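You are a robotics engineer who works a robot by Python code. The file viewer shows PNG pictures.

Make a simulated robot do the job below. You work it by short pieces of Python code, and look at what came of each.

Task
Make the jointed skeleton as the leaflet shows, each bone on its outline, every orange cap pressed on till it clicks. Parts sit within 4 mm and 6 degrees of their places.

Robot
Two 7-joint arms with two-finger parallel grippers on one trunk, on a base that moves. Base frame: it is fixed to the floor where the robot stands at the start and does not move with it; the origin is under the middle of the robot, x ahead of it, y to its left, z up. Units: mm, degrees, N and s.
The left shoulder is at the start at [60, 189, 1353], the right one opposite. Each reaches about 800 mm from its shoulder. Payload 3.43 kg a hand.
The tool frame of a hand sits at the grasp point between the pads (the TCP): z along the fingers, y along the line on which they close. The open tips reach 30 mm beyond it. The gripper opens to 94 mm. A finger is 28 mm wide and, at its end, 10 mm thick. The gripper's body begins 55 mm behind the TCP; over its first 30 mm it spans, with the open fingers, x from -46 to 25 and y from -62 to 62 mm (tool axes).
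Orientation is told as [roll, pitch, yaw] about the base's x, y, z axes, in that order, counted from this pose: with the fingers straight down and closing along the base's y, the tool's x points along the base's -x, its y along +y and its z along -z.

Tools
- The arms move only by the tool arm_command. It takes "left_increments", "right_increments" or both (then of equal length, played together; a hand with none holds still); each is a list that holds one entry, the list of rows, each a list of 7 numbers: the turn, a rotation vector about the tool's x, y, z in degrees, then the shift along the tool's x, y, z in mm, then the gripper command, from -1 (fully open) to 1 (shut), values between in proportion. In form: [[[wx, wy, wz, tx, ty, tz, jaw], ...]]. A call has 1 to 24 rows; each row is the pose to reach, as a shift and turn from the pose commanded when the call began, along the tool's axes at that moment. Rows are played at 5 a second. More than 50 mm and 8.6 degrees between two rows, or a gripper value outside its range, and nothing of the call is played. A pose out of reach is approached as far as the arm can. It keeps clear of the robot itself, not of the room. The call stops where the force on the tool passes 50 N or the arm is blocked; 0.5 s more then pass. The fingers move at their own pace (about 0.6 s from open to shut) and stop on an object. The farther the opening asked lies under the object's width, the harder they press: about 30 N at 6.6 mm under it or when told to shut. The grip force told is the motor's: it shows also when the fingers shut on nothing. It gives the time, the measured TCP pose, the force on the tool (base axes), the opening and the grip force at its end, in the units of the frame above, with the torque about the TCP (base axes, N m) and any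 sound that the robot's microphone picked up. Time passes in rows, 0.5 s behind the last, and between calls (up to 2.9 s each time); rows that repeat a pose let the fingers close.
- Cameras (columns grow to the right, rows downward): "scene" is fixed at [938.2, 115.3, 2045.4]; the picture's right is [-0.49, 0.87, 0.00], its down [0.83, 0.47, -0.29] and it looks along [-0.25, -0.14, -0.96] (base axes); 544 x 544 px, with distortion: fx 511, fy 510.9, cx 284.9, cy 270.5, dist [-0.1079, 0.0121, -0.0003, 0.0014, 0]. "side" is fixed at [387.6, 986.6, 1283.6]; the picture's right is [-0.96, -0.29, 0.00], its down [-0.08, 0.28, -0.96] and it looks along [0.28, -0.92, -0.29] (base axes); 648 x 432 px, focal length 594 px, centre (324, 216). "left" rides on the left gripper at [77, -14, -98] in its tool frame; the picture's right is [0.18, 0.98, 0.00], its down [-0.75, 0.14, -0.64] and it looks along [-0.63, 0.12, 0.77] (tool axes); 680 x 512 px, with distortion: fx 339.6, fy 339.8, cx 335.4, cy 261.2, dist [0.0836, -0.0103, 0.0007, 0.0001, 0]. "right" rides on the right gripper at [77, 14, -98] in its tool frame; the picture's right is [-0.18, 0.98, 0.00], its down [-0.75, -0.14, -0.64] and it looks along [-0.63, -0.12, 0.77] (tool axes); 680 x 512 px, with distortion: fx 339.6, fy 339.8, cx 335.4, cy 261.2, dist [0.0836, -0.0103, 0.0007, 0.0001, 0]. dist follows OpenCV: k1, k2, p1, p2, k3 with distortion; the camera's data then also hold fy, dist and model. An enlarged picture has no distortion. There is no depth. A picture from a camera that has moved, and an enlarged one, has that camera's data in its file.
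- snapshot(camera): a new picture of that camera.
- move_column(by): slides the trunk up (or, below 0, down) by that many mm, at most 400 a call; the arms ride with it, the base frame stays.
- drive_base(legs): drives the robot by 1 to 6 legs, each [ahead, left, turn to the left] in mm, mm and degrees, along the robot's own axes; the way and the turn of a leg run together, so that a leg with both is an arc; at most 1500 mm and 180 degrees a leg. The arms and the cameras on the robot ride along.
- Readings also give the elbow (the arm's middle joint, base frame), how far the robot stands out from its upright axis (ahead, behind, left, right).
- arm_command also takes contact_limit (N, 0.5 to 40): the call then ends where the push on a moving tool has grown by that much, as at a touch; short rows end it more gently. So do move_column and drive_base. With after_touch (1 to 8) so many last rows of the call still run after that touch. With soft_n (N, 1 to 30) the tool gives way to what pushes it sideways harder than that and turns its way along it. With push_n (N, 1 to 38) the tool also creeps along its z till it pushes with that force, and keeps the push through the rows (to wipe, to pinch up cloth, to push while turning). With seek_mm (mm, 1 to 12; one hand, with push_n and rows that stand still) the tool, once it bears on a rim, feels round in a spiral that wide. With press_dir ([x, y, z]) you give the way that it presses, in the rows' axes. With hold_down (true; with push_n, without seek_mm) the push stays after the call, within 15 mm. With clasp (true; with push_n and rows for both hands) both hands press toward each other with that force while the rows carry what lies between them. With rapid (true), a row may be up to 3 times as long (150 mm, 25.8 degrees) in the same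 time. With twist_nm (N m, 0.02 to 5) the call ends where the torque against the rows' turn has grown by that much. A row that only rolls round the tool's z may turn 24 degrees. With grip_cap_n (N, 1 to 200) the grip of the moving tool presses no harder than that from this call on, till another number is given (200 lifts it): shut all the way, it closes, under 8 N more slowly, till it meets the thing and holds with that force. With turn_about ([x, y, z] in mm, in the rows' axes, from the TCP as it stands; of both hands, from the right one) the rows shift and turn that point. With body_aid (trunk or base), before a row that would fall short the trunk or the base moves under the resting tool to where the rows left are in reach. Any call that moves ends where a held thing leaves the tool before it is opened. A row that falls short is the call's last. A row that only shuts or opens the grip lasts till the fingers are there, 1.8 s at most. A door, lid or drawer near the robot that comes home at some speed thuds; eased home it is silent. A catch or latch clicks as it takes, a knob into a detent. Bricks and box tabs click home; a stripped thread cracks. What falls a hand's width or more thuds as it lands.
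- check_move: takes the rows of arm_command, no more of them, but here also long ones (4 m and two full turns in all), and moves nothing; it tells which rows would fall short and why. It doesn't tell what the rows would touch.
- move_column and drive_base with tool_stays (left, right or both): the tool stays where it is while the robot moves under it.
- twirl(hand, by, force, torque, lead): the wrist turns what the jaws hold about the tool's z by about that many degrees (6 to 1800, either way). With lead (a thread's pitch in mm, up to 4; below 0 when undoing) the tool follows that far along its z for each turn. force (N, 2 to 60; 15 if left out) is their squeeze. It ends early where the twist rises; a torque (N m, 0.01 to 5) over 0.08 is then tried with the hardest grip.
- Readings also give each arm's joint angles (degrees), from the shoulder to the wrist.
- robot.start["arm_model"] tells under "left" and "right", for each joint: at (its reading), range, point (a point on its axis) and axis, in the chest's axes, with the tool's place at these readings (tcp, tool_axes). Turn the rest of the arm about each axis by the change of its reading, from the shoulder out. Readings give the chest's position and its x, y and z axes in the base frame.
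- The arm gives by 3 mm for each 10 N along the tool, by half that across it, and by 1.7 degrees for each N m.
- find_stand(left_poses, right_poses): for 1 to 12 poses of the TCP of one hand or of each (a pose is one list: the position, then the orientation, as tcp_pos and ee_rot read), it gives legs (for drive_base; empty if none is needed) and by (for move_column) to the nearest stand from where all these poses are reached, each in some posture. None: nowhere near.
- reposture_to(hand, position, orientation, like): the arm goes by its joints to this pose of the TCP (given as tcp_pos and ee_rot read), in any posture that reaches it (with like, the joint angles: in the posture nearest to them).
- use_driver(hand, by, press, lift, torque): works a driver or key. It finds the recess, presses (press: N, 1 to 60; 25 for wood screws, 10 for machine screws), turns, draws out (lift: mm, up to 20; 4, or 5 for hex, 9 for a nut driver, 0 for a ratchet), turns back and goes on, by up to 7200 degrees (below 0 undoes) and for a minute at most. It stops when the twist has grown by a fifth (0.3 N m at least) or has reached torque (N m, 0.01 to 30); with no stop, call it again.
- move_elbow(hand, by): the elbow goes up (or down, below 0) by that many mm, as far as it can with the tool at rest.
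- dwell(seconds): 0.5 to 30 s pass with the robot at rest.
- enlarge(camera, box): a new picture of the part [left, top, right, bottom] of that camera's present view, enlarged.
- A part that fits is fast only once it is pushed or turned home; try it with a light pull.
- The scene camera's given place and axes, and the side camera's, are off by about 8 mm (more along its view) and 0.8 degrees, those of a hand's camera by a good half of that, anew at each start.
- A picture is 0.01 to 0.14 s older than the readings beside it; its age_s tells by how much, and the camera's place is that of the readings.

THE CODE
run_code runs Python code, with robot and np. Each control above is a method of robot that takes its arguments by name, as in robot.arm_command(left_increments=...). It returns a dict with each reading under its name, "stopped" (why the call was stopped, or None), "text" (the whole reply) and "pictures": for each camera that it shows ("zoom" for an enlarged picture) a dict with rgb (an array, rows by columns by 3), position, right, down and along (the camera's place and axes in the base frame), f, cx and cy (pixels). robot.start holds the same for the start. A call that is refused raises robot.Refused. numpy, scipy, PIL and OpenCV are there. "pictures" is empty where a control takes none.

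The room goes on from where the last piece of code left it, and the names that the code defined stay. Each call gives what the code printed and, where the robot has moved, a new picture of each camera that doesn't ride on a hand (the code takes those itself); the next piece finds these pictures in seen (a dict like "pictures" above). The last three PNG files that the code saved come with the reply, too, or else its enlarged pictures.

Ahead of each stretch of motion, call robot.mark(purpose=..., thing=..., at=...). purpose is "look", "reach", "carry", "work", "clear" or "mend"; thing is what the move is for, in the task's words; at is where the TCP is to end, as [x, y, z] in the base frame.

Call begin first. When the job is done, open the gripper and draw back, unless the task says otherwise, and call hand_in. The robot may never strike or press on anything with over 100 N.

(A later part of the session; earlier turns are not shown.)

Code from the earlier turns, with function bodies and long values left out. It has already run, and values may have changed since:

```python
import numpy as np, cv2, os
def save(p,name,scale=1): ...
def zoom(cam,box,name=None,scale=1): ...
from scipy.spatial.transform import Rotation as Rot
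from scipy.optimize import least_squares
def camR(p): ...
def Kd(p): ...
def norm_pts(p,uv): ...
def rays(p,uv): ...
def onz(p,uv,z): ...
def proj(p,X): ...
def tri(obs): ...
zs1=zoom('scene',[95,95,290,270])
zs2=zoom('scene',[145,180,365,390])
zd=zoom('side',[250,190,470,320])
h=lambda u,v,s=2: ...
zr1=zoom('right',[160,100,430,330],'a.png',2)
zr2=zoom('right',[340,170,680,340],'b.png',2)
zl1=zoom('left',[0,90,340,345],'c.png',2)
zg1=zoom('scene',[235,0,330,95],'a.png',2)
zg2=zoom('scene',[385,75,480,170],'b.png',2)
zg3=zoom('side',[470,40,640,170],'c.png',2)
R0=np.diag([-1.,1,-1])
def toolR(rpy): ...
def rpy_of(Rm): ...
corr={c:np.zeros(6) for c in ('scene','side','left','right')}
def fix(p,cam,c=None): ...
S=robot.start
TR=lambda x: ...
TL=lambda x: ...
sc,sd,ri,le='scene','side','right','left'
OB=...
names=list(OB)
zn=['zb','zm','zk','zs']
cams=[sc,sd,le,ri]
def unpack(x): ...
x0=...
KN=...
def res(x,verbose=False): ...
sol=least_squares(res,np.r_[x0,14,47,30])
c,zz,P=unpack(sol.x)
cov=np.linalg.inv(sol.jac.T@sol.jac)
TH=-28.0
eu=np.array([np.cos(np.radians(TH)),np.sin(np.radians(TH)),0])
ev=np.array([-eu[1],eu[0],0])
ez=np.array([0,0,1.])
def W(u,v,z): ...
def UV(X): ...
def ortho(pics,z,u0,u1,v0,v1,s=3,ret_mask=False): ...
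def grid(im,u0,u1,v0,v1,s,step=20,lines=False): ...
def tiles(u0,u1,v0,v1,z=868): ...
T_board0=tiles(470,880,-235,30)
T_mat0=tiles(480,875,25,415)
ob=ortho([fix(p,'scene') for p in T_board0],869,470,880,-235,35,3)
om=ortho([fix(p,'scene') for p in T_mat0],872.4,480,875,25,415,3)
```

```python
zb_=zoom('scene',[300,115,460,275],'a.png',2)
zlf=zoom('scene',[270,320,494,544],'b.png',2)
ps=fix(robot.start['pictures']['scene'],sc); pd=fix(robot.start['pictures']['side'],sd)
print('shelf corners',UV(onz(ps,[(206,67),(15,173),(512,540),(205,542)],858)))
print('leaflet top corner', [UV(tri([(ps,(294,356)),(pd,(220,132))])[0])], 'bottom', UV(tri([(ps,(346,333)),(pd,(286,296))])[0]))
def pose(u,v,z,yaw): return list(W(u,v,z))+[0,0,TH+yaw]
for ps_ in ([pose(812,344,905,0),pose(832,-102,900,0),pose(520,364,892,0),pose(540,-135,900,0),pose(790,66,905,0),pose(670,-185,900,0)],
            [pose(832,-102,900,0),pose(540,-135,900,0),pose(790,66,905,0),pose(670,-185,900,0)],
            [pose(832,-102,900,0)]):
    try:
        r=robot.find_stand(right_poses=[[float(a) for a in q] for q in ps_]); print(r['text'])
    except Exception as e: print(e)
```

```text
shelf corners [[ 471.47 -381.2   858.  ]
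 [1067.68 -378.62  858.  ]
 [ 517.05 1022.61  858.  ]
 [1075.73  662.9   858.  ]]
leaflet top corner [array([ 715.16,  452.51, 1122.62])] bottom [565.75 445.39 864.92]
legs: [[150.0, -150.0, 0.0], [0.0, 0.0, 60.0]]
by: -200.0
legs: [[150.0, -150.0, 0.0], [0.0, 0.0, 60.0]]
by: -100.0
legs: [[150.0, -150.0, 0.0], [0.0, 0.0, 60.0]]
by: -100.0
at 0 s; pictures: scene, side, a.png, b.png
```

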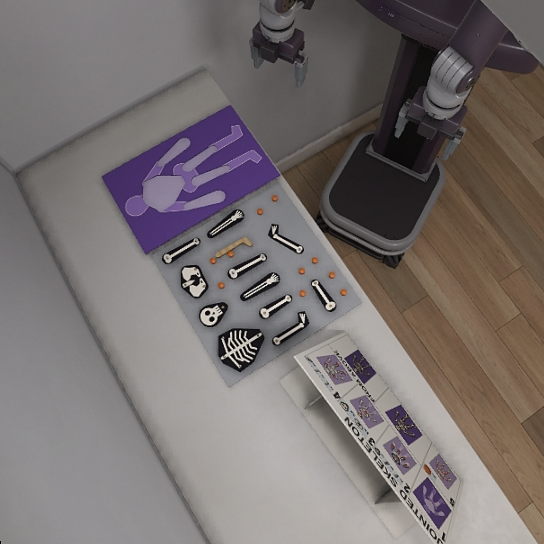

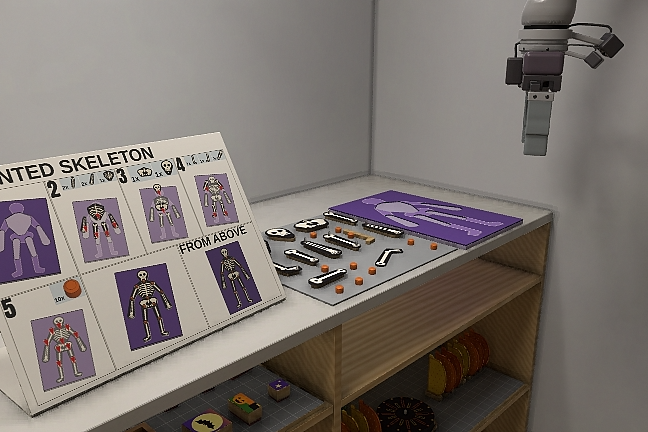

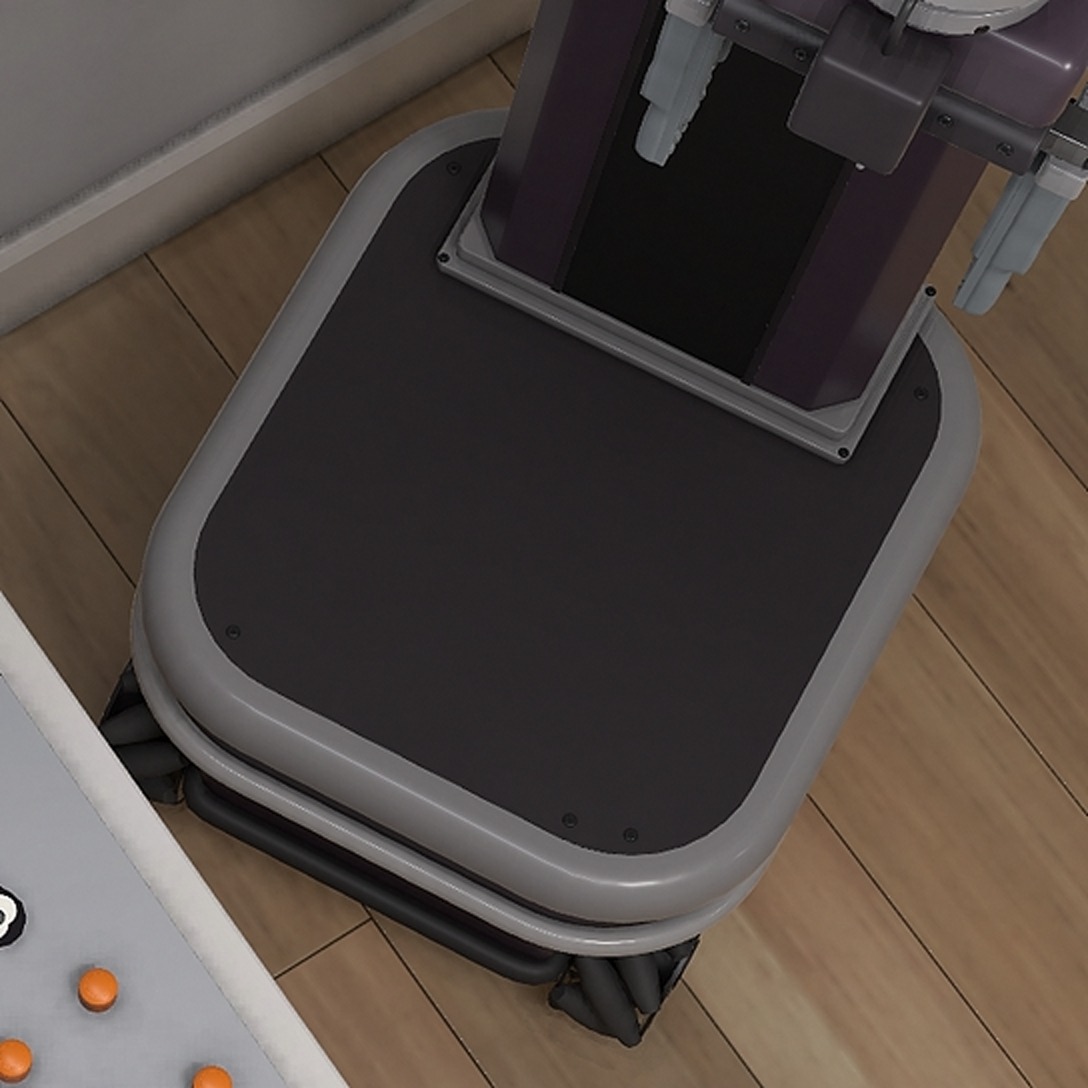

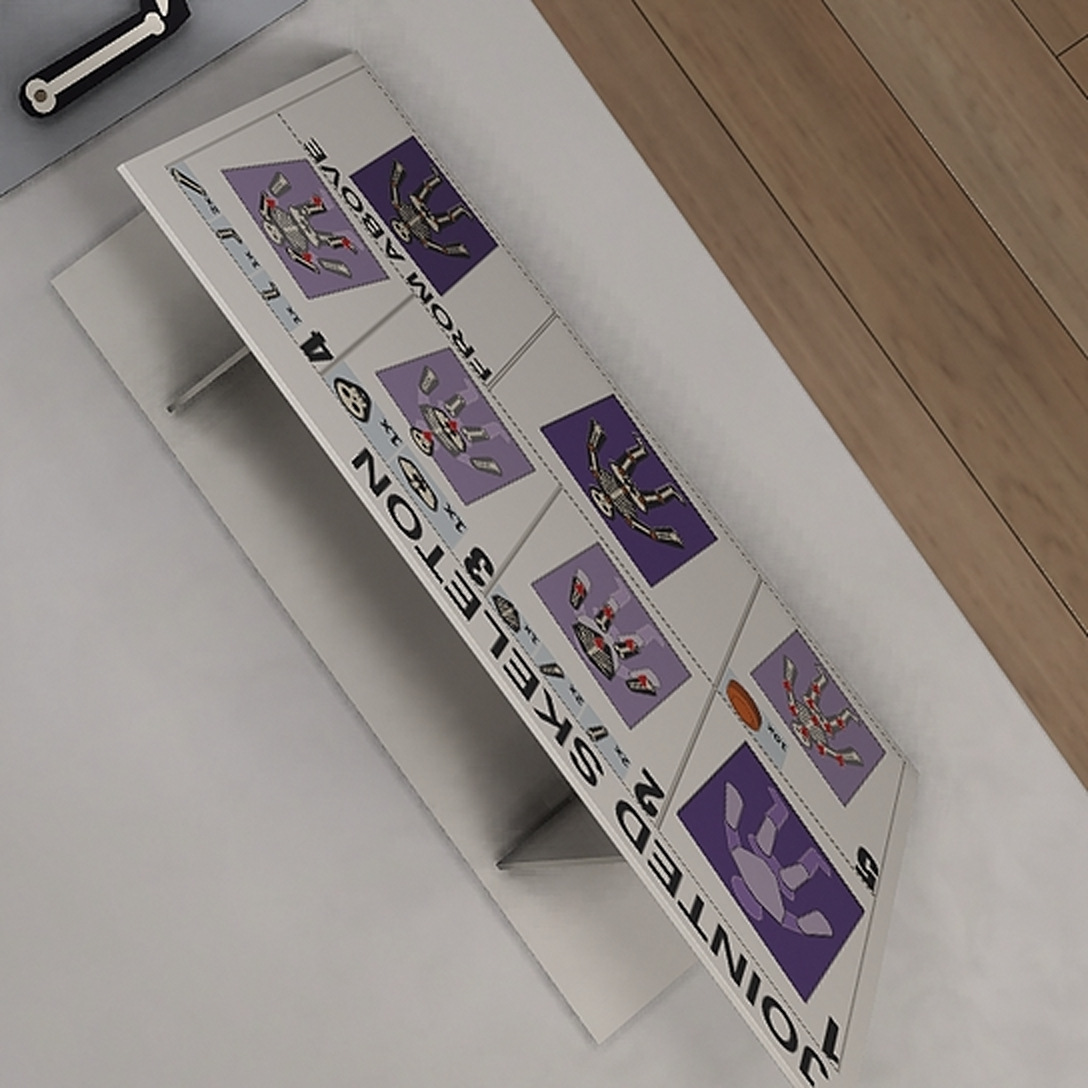

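```python
pb=fix(zb_,sc)
for z in (0,50,100,200,250,300):
    print(z,onz(pb,[h(637,1045),h(697,940),h(100,722),h(165,803),h(550,995),h(370,915),h(233,632),h(631,835),h(453,168),h(921,393),h(757,885),h(133,630)],z)[:,:2].round(0).tolist())
print(UV(onz(pb,[h(0,338),h(400,105)],0)))
am=robot.start['arm_model']['right']; pts=np.array(am['point']); print(np.linalg.norm(np.diff(np.r_[pts,[am['tcp']]],axis=0),axis=1))
zoom('side',[440,190,648,432],'a.png',2);
```

```text
0 [[196.0, 192.0], [115.0, 195.0], [170.0, -205.0], [198.0, -142.0], [193.0, 130.0], [201.0, 7.0], [72.0, -159.0], [72.0, 127.0], [-302.0, -190.0], [-303.0, 157.0], [63.0, 212.0], [103.0, -217.0]]
50 [[214.0, 190.0], [135.0, 193.0], [189.0, -197.0], [216.0, -135.0], [212.0, 130.0], [220.0, 10.0], [93.0, -153.0], [93.0, 127.0], [-272.0, -182.0], [-272.0, 156.0], [85.0, 209.0], [123.0, -209.0]]
100 [[233.0, 188.0], [156.0, 191.0], [208.0, -189.0], [235.0, -129.0], [230.0, 129.0], [238.0, 13.0], [115.0, -146.0], [115.0, 127.0], [-241.0, -175.0], [-241.0, 155.0], [107.0, 207.0], [144.0, -201.0]]
200 [[270.0, 185.0], [197.0, 187.0], [246.0, -173.0], [272.0, -116.0], [267.0, 129.0], [274.0, 18.0], [158.0, -132.0], [158.0, 126.0], [-180.0, -160.0], [-180.0, 153.0], [150.0, 202.0], [185.0, -184.0]]
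250 [[288.0, 183.0], [217.0, 185.0], [265.0, -165.0], [290.0, -110.0], [286.0, 128.0], [293.0, 21.0], [179.0, -126.0], [179.0, 126.0], [-149.0, -152.0], [-149.0, 152.0], [172.0, 200.0], [206.0, -176.0]]
300 [[306.0, 181.0], [237.0, 183.0], [284.0, -158.0], [308.0, -104.0], [304.0, 128.0], [311.0, 23.0], [201.0, -119.0], [201.0, 126.0], [-119.0, -145.0], [-119.0, 151.0], [193.0, 198.0], [227.0, -168.0]]
[[ 150.1  -367.82    0.  ]
 [-175.59 -368.79    0.  ]]
[100.   158.79 162.45  93.21 183.91  70.   135.  ]
at 0 s; pictures: a.png
```

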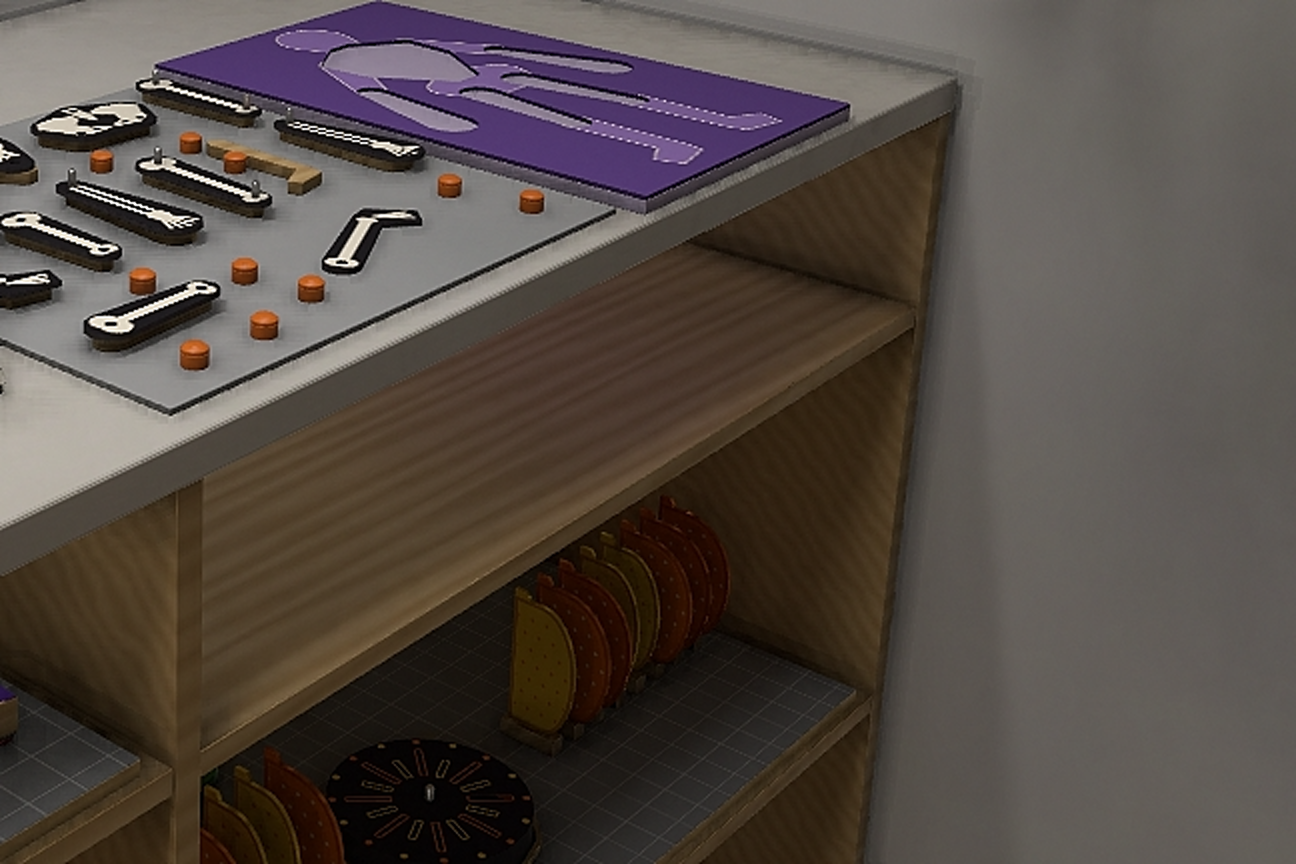

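```python
LOG=[]
def show(r):
    print('t',r.get('clock'),'stop',r['stopped'],'| uvz',UV(r['right_tcp_pos']),'rot',np.array(r['right_ee_rot'])-[0,0,TH],'F',r['right_wrist_force'],'M',r['right_moment'],'w',r['right_gripper_width'],'g',r['right_grip_force'])
    known=('clock','left_','right_','trunk travel','robot x','stands out','chest')
    for l in r['text'].split('\n'):
        if l and not l.startswith(known): print('   >',l)
robot.mark(purpose='reach',thing='thigh bone',at=[float(a) for a in W(537,268,1126)])
r=robot.drive_base(legs=[[161,-111,44]]); print(r['text']); show(r); last=r
print(UV(list(r['robot x, y, heading'][:2])+[0]))
```

```text
clock: 2.6
left_tcp_pos: [369.8, 254.9, 1157.6]
left_ee_rot: [0.1, -0.1, 44.1]
left_wrist_force: [0.2, 0.0, -0.9]
left_moment: [-0.01, 0.01, 0.05]
left_gripper_width: 94.2
left_grip_force: 0.1
left_joint angles: [-21.0, 14.6, 26.9, 118.0, -0.1, 20.6, 21.0]
left_elbow: [252.6, 203.9, 1605.1]
right_tcp_pos: [596.4, -14.1, 1124.7]
right_ee_rot: [0.1, 0.1, 44.2]
right_wrist_force: [-0.5, 0.2, 0.2]
right_moment: [-0.02, 0.0, 0.01]
right_gripper_width: 94.1
right_grip_force: 0.2
right_joint angles: [17.4, 18.7, 25.8, 126.1, 0.1, 9.5, -17.5]
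right_elbow: [525.4, -51.3, 1592.2]
trunk travel left (down, up): [-925.0, 65.0]
robot x, y, heading: [183.7, -38.2, 44.3]
stands out: [390.0, 255.0, 273.0, 331.0]
chest position: [183.6, -40.9, 1353.2]
chest axes: [[0.7165, 0.6976, -0.0002], [-0.6976, 0.7165, 0.0005], [0.0005, -0.0002, 1.0]]
t 2.6 stop None | uvz [ 533.21  267.54 1124.7 ] rot [ 0.1  0.1 72.2] F [-0.5, 0.2, 0.2] M [-0.02, 0.0, 0.01] w 94.1 g 0.2
[180.13  52.51   0.  ]
at 3 s; pictures: scene, side
```

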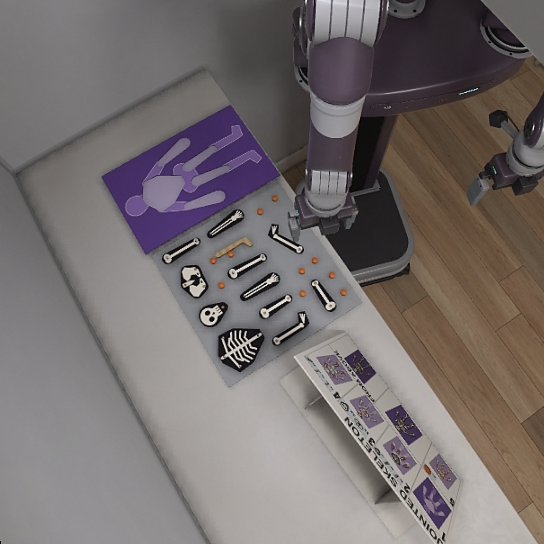

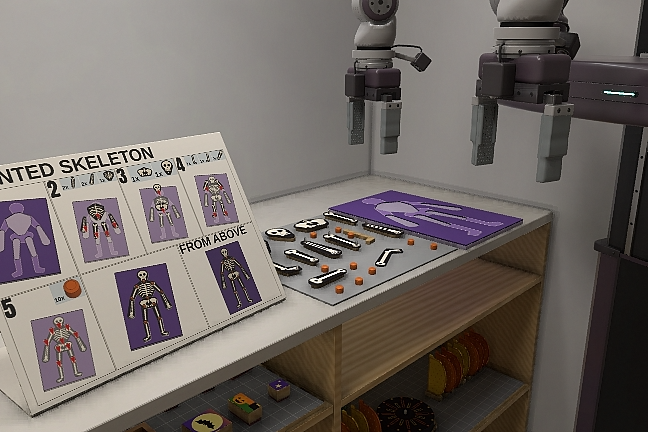

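```python
def jaw(w): return float(np.clip(1-2*w/94.,-1,1))
def Ruv(yaw,tilt=(0,0)): return toolR([tilt[0],tilt[1],TH+yaw])
def row(p0,R0_,p,Rm,j):
    return [float(a) for a in np.r_[np.degrees(Rot.from_matrix(R0_.T@Rm).as_rotvec()),R0_.T@(p-p0),j]]
p0=np.array(last['right_tcp_pos']);Rm0=toolR(last['right_ee_rot'])
tests={'thighA':(672,186,905,90),'thighB':(790,66,905,90),'pocketR':(627,-131,900,90),'rib':(812,344,905,0),'ribup':(812,344,950,0),'skullB':(832,-102,898,0),'shinR':(555,-136,898,0),'foreR':(675,-185,900,10),'capnear':(527,73,892,0),'capnear90':(527,73,892,90),'cap2':(518,364,892,0),'cap3':(518,364,892,90),'shin':(565,180,891,-63)}
for k,t in tests.items():
    try:
        r=robot.check_move(right_increments=[[row(p0,Rm0,W(*t[:3]),Ruv(t[3]),-1)]]); print(k,r['text'])
    except Exception as e: print(k,'ERR',e)
r=robot.snapshot(camera='right'); H1=r['pictures']['right']; print(r['text'])
def camtool(p,r):
    Rm=toolR(r['right_ee_rot']); return Rm.T@(p['position']-np.array(r['right_tcp_pos'])), camR(p)@Rm
print(camtool(H1,last)); print(camtool(robot.start['pictures']['right'],robot.start))
save(H1,'a.png',1.5)
```

```text
thighA every row is in reach
thighB every row is in reach
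pocketR every row is in reach
rib every row is in reach
ribup every row is in reach
skullB every row is in reach
shinR every row is in reach
foreR every row is in reach
capnear every row is in reach
capnear90 every row is in reach
cap2 every row is in reach
cap3 every row is in reach
shin every row is in reach
taken
(array([ 77.44,  13.24, -97.84]), array([[-0.18,  0.98,  0.  ],
       [-0.75, -0.14, -0.64],
       [-0.63, -0.12,  0.77]]))
(array([ 78.8 ,  14.36, -97.56]), array([[-0.18,  0.98,  0.  ],
       [-0.75, -0.14, -0.64],
       [-0.63, -0.12,  0.77]]))
at 3 s; pictures: scene, side, a.png
```

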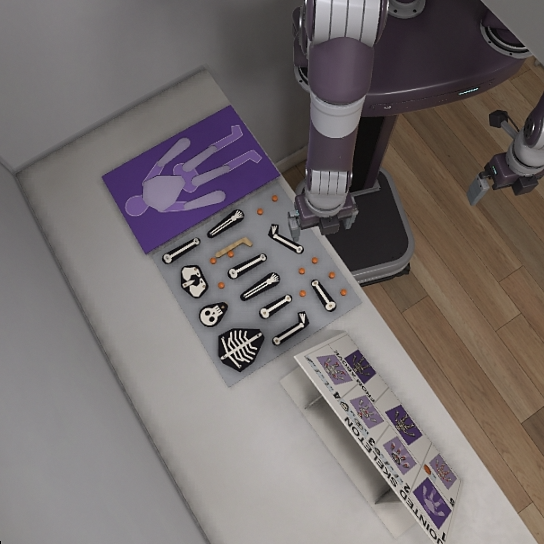

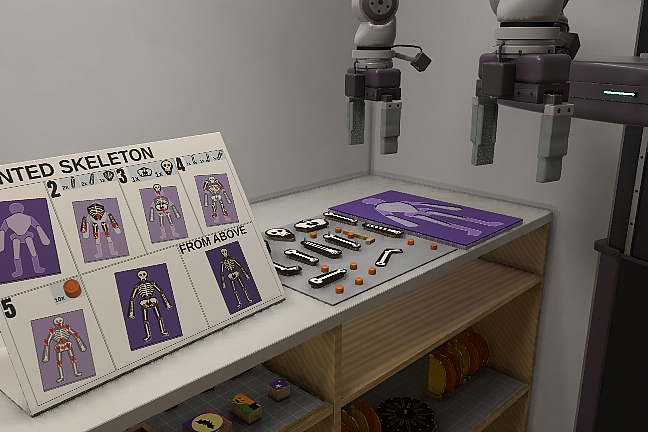

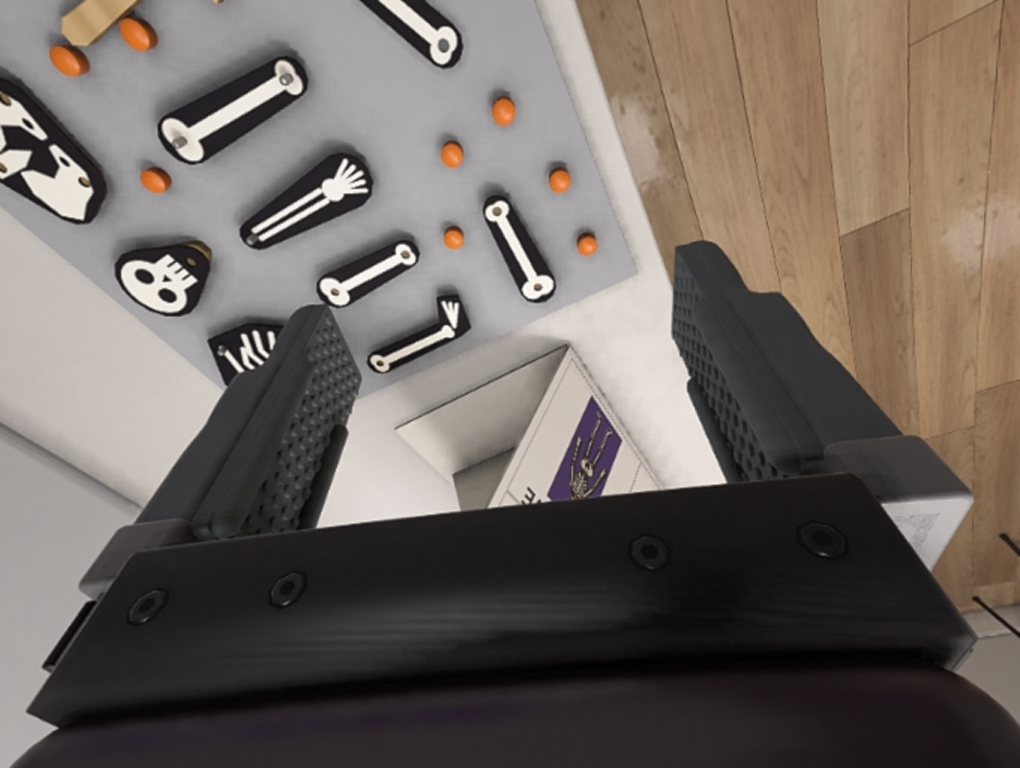

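```python
from scipy.ndimage import gaussian_filter1d, gaussian_filter, map_coordinates
from scipy.spatial import cKDTree
ZB,ZM,ZK,THK=869.0,860.5,872.4,4.0
Tm=[fix(p,sc) for p in T_mat0]; Tb=[fix(p,sc) for p in T_board0]
CS=UV(Tm[0]['position'])
s8=8
OM=ortho(Tm,ZK,480,875,25,415,s8); OBd=ortho(Tb,ZB,470,880,-235,35,s8); OS=ortho(Tm,ZM+THK,480,875,25,415,s8)
def gray(im): return np.asarray(im,np.float32).mean(-1)
def contours(mask,u1,v1,s,minlen=6,step=0.7,holes=True):
    cs,hi=cv2.findContours(mask.astype(np.uint8),cv2.RETR_CCOMP if holes else cv2.RETR_EXTERNAL,cv2.CHAIN_APPROX_NONE); out=[]
    for c in cs:
        c=c[:,0,:].astype(float)
        if len(c)<minlen*s: continue
        q=np.c_[u1-(c[:,1]+.5)/s,v1-(c[:,0]+.5)/s]
        qs=gaussian_filter1d(q,2,axis=0,mode='wrap'); t=gaussian_filter1d(q,6,axis=0,order=1,mode='wrap'); t/=np.linalg.norm(t,axis=1,keepdims=True)+1e-9
        n=np.c_[-t[:,1],t[:,0]]
        pp=qs+n*0.3; ins=mask[np.clip(((u1-pp[:,0])*s).astype(int),0,mask.shape[0]-1),np.clip(((v1-pp[:,1])*s).astype(int),0,mask.shape[1]-1)].mean()
        if ins<.5: n=-n
        k=int(step*s); out.append((qs[::k],n[::k]))   # normal points into the mask
    return out
def refine2d(G,q,n,u1,v1,s,w=0.7):
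    ts=np.arange(-w-.5,w+.5001,0.05); X=q[:,None]+n[:,None]*ts[None,:,None]
    pr=map_coordinates(G,[(u1-X[...,0])*s-.5,(v1-X[...,1])*s-.5],order=1)
    g=gaussian_filter1d(pr,4,axis=1,order=1); g[:,:10]=-9;g[:,-10:]=-9
    k=g.argmax(1); return q+n*ts[k][:,None], g.max(1)/0.05
seeds={'rib':(790,344),'skull':(812,244),'pelvis':(805,150),'thighB':(790,66),'shinR':(680,377),'uarmA':(670,307),'foreA':(690,248),'thighA':(675,186),'foreB':(670,66),'uarmB':(563,340),'shinL':(562,190)}
pins0={'rib':[(832.5,343.5),(742,343.3),(812.5,381.8),(812.5,304.8)],'thighB':[(829.5,64.5),(748,64.5)],'thighA':[(713.5,183),(632.3,187.3)],'foreA':[(721.5,246.8)],'foreB':[(709,67.5)]}
holes0={'skull':[(776.7,242.2)],'pelvis':[(825.2,147.5),(789.3,174.8),(785,127)],'shinR':[(712.3,377)],'uarmA':[(701.2,306.6),(636.6,306.6)],'uarmB':[(562.9,375),(562.9,310)],'shinL':[(546.7,216.9)]}
from scipy.ndimage import binary_fill_holes,label,binary_opening,binary_closing
PM={}
dbg=cv2.resize(OM,None,fx=3/8,fy=3/8,interpolation=cv2.INTER_AREA)
for name,(su,sv) in seeds.items():
    O=OS if name=='shinL' else OM; zt=ZM+THK if name=='shinL' else ZK
    G=gaussian_filter(gray(O),1)
    m=binary_fill_holes(binary_closing(G<58,iterations=4)); lab,_=label(m); m=lab==lab[int((875-su)*s8),int((415-sv)*s8)]
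    (q,n),=contours(m,875,415,s8,holes=False); n=-n
    q,g=refine2d(G,q,n,875,415,s8)
    inner=cv2.erode(m.astype(np.uint8),np.ones((7,7)))>0
    cs=contours((G>115)&inner,875,415,s8); pq=np.concatenate([c[0] for c in cs]); pn=np.concatenate([c[1] for c in cs])
    pq,pg=refine2d(G,pq,pn,875,415,s8,0.4); keep=pg>60
    for c in pins0.get(name,[]): keep&=np.linalg.norm(pq-c,axis=1)>5.5
    for c in holes0.get(name,[]): keep&=np.linalg.norm(pq-c,axis=1)>4.2
    PM[name]=dict(z=zt,oq=q,on=n,og=g,pq=pq[keep],pn=pn[keep])
    print(name,len(q),keep.sum(),m.sum()/64,q.min(0),q.max(0))
    for a in q: cv2.circle(dbg,(int((415-a[1])*3),int((875-a[0])*3)),0,(0,255,0))
    for a in pq[keep]: cv2.circle(dbg,(int((415-a[1])*3),int((875-a[0])*3)),0,(255,0,0))
save(dbg,'a.png')
G=gaussian_filter(np.asarray(OBd,np.float32)[...,1],1)
print(G[int((880-760)*8),::40])
zoom('side',[305,225,375,265],'b.png',2); zoom('side',[315,262,385,302],'c.png',2);
```

```text
rib 485 1407 8071.1875 [731.26 294.89] [844.91 393.64]
skull 294 460 2898.75 [763.84 216.99] [838.81 271.73]
pelvis 357 556 4164.71875 [774.27 105.07] [836.89 193.82]
thighB 369 348 2550.703125 [738.57  52.11] [843.37  81.41]
shinR 404 413 2543.578125 [620.49 347.16] [724.36 392.33]
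uarmA 316 307 2068.015625 [626.67 292.76] [715.53 321.38]
foreA 378 619 2852.671875 [624.73 230.8 ] [732.04 265.59]
thighA 368 348 2508.765625 [623.29 170.52] [728.06 199.62]
foreB 380 616 2915.34375 [612.55  45.41] [719.45  80.59]
uarmB 315 307 2088.875 [548.96 300.25] [577.46 389.48]
shinL 359 386 2355.953125 [536.09 123.97] [592.   228.77]
[ 92.8   83.16  55.84  50.19  50.05  50.45  49.32  49.17  50.26  49.    49.95  49.    49.56  48.87  46.99  81.24  85.11  82.53 106.99 123.72 125.09 125.75
 126.   124.9  124.   122.77 121.87 120.78 119.99 118.09 119.16 118.98 117.46 118.73 116.51 115.43 104.25  60.83  78.08  80.7  168.93  43.06  44.    44.
  43.69  42.87  43.12  42.34  42.99  43.13  41.74  41.95  42.04  72.67]
at 3 s; pictures: a.png, b.png, c.png
```

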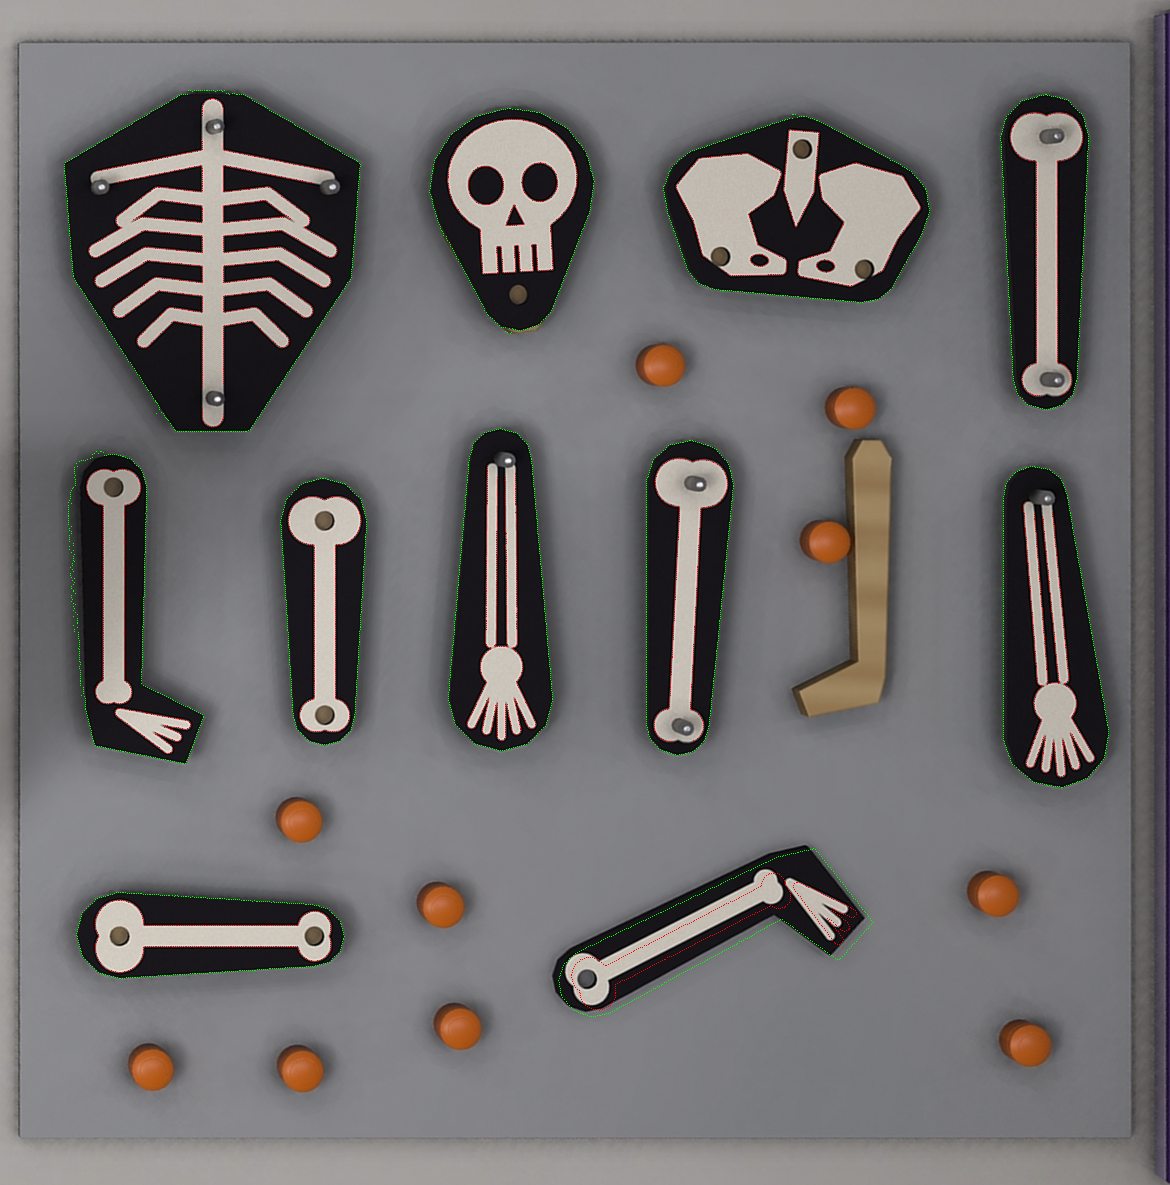

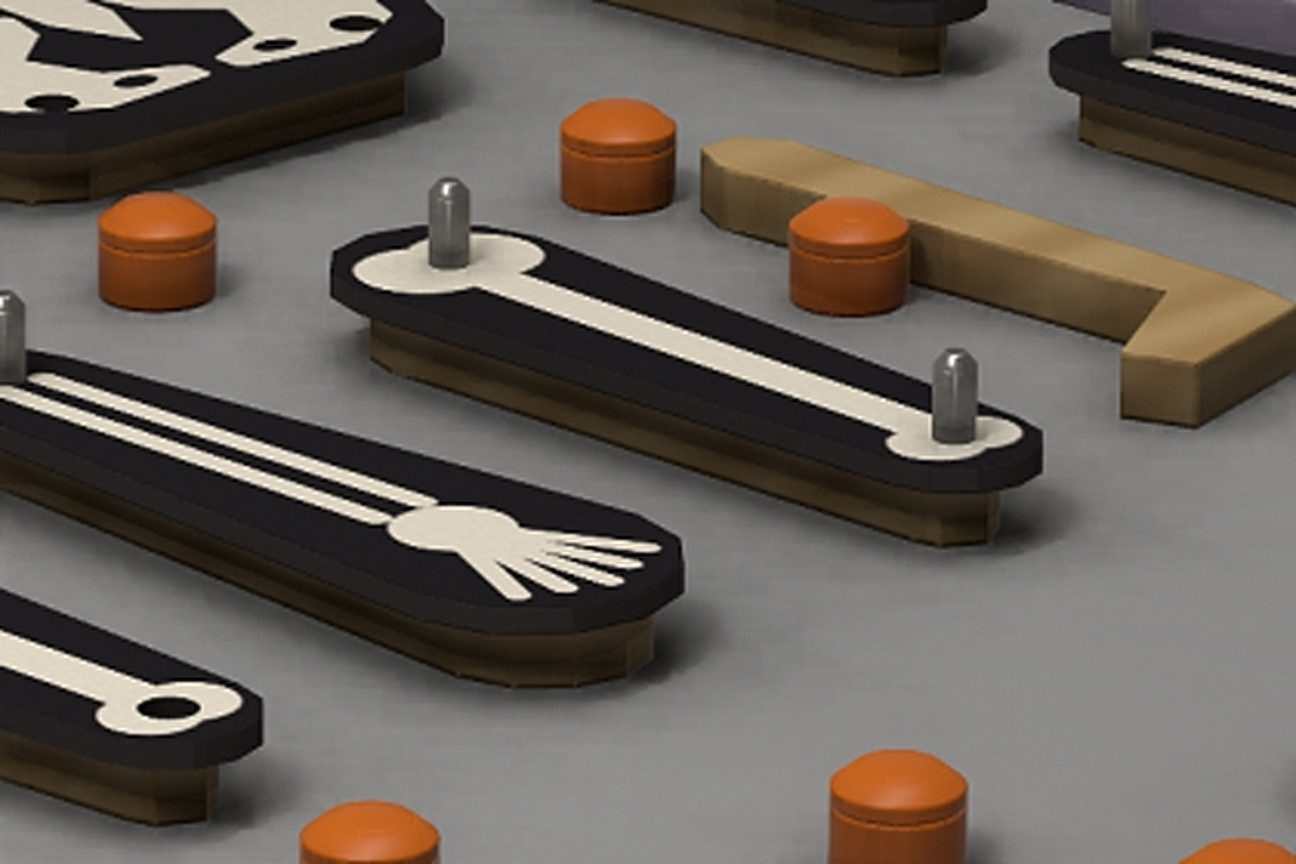

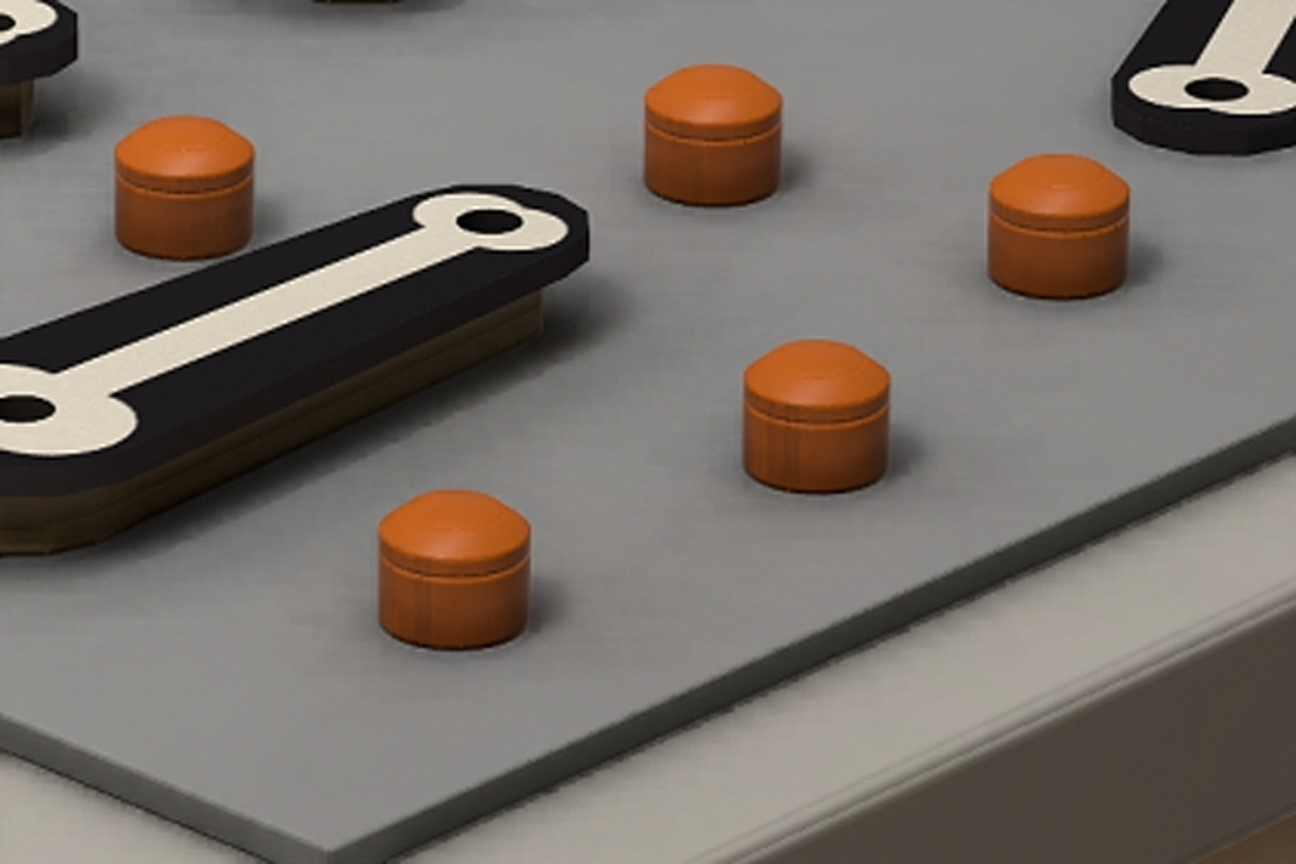

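```python
def rot2(a): a=np.radians(a); return np.array([[np.cos(a),-np.sin(a)],[np.sin(a),np.cos(a)]])
def unpar(q,z_from,z_to):  # point seen at ortho height z_from really lies at z_to
    return CS[:2]+(q-CS[:2])*(CS[2]-z_to)/(CS[2]-z_from)
for name,(su,sv) in seeds.items():
    O=OS if name=='shinL' else OM; zt=PM[name]['z']
    G=gaussian_filter(gray(O),1)
    m=binary_fill_holes(binary_closing(G<42,iterations=6)); lab,_=label(m); m=lab==lab[int((875-su)*s8),int((415-sv)*s8)]
    (q,n),=contours(m,875,415,s8,holes=False); n=-n
    q,g=refine2d(G,q,n,875,415,s8,0.5)
    vis=((CS[:2]-q)*n).sum(1)>0
    q[vis]=unpar(q[vis],zt,zt-THK)
    PM[name].update(oq=q,on=n,og=g,area=m.sum()/64)
    if name in('shinR','rib'):
        inner=cv2.erode(m.astype(np.uint8),np.ones((7,7)))>0
def icp(A,An,B,Bn,x0,bias=True,it=30,cut=1.5):
    # find rot/trans (about origin) and dilation so that A lands on B
    x=np.r_[x0,0.]; T=cKDTree(B)
    for i in range(it):
        Rr=rot2(x[2]); a=A@Rr.T+x[:2]; an=An@Rr.T
        d,k=T.query(a+an*x[3]); ok=(d<(cut if i>10 else 4))&((an*Bn[k]).sum(1)>.8)
        e=((B[k]-a)*an).sum(1)-x[3]; ar=a-x[:2]
        J=np.c_[an,np.radians(1)*(ar[:,0]*an[:,1]-ar[:,1]*an[:,0]),np.ones(len(a))*bias]
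        w=ok/np.sqrt(1+(e/.2)**2); x+=np.linalg.lstsq(J*w[:,None],e*w,rcond=None)[0]
    return x,np.sqrt(np.mean(e[ok]**2)),ok.mean()
# canonical frames: origin near first joint, x toward the head; axis by mirror symmetry of the print
init={'rib':(812.5,343.7,0),'skull':(776.7,242.2,3),'pelvis':(825.2,147.5,-5),'thighB':(829.5,66,0),'thighA':(713.7,184.5,-3),'foreA':(721.5,248,0),'foreB':(709,69.5,6),'uarmA':(701.2,306.6,0),'uarmB':(562.9,375,90),'shinR':(712.3,377,0),'shinL':(546.7,216.9,116)}
FR={}
for name,f in init.items():
    f=np.array(f,float); M=PM[name]
    for rep in range(3):
        A=(M['pq']-f[:2])@rot2(f[2]); An=M['pn']@rot2(f[2])
        if name.startswith('shin'): k=A[:,0]>-66; A=A[k];An=An[k]
        x,rms,fr=icp(A*[1,-1],An*[1,-1],A,An,[0,0,0],bias=False)
        f[:2]+=rot2(f[2])@[0,x[1]/2]; f[2]+=x[2]/2
    FR[name]=f
    o=(M['oq']-f[:2])@rot2(f[2]); on=M['on']@rot2(f[2]); xo,r2,_=icp(o*[1,-1],on*[1,-1],o,on,[0,0,0],bias=False)
    print(name,f,round(rms,2),round(fr,2),'outline',o.min(0),o.max(0),'asym',xo[:3])
```

```text
rib [812.5  344.07   0.07] 0.04 1.0 outline [-81.31 -49.16] [32.4  49.01] asym [-0.   -0.21 -0.09]
skull [776.72 241.87   3.41] 0.04 1.0 outline [-11.87 -27.06] [62.22 26.78] asym [ 0.   -0.24 -0.04]
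pelvis [825.2  147.5   -4.99] 0.04 1.0 outline [-49.03 -44.05] [11.02 43.79] asym [-0.   -0.34 -0.14]
thighB [829.5   66.13   0.1 ] 0.04 0.99 outline [-91.04 -14.03] [13.92 13.68] asym [ 0.   -0.36 -0.02]
thighA [713.7  184.49  -2.94] 0.06 0.99 outline [-90.51 -14.  ] [14.25 13.8 ] asym [ 0.   -0.28 -0.05]
foreA [721.5  247.86   0.03] 0.04 0.99 outline [-96.83 -17.02] [10.35 16.77] asym [-0.01 -0.33 -0.05]
foreB [709.02  69.3    5.02] 0.06 0.99 outline [-96.87 -16.98] [10.21 16.63] asym [ 0.   -0.38 -0.  ]
uarmA [701.2  306.76   0.07] 0.06 1.0 outline [-74.53 -13.97] [14.12 13.86] asym [ 0.   -0.17 -0.04]
uarmB [562.93 375.    90.01] 0.04 1.0 outline [-74.77 -13.82] [13.91 13.99] asym [-0.    0.22  0.05]
shinR [712.3  377.06  -0.03] 0.05 1.0 outline [-91.81 -29.97] [11.11 12.6 ] asym [-0.34  1.68  1.78]
shinL [547.05 217.07 117.06] 0.05 1.0 outline [-92.18 -10.64] [10.76 30.01] asym [-0.02  0.42 -0.01]
at 3 s; pictures: none, as the robot has not moved
```

```python
def gam(p,g=0.45): return (255*(np.asarray(p['rgb'])/255.)**g).astype(np.uint8)
za=zoom('side',[365,252,410,282]); save(gam(za),'a.png',2)
zb2=zoom('side',[370,200,430,240]); save(gam(zb2,.6),'b.png',2)
zc=zoom('side',[300,270,352,304]); save(gam(zc),'c.png',2)
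for z,X in ((za,W(547,217,864)),(zb2,W(720,-30,869)),(zc,W(563,375,872))):
    q=fix(z,sd); a=proj(q,[X,X+ez]); print('px per mm z (2x)',2*(a[1]-a[0]), 2*a[0])
```

```text
px per mm z (2x) [  0.42 -14.13] [448.22 332.46]
px per mm z (2x) [ 0.29 -8.68] [422.46 339.19]
px per mm z (2x) [ -0.05 -13.29] [396.43 277.45]
at 3 s; pictures: a.png, b.png, c.png
```

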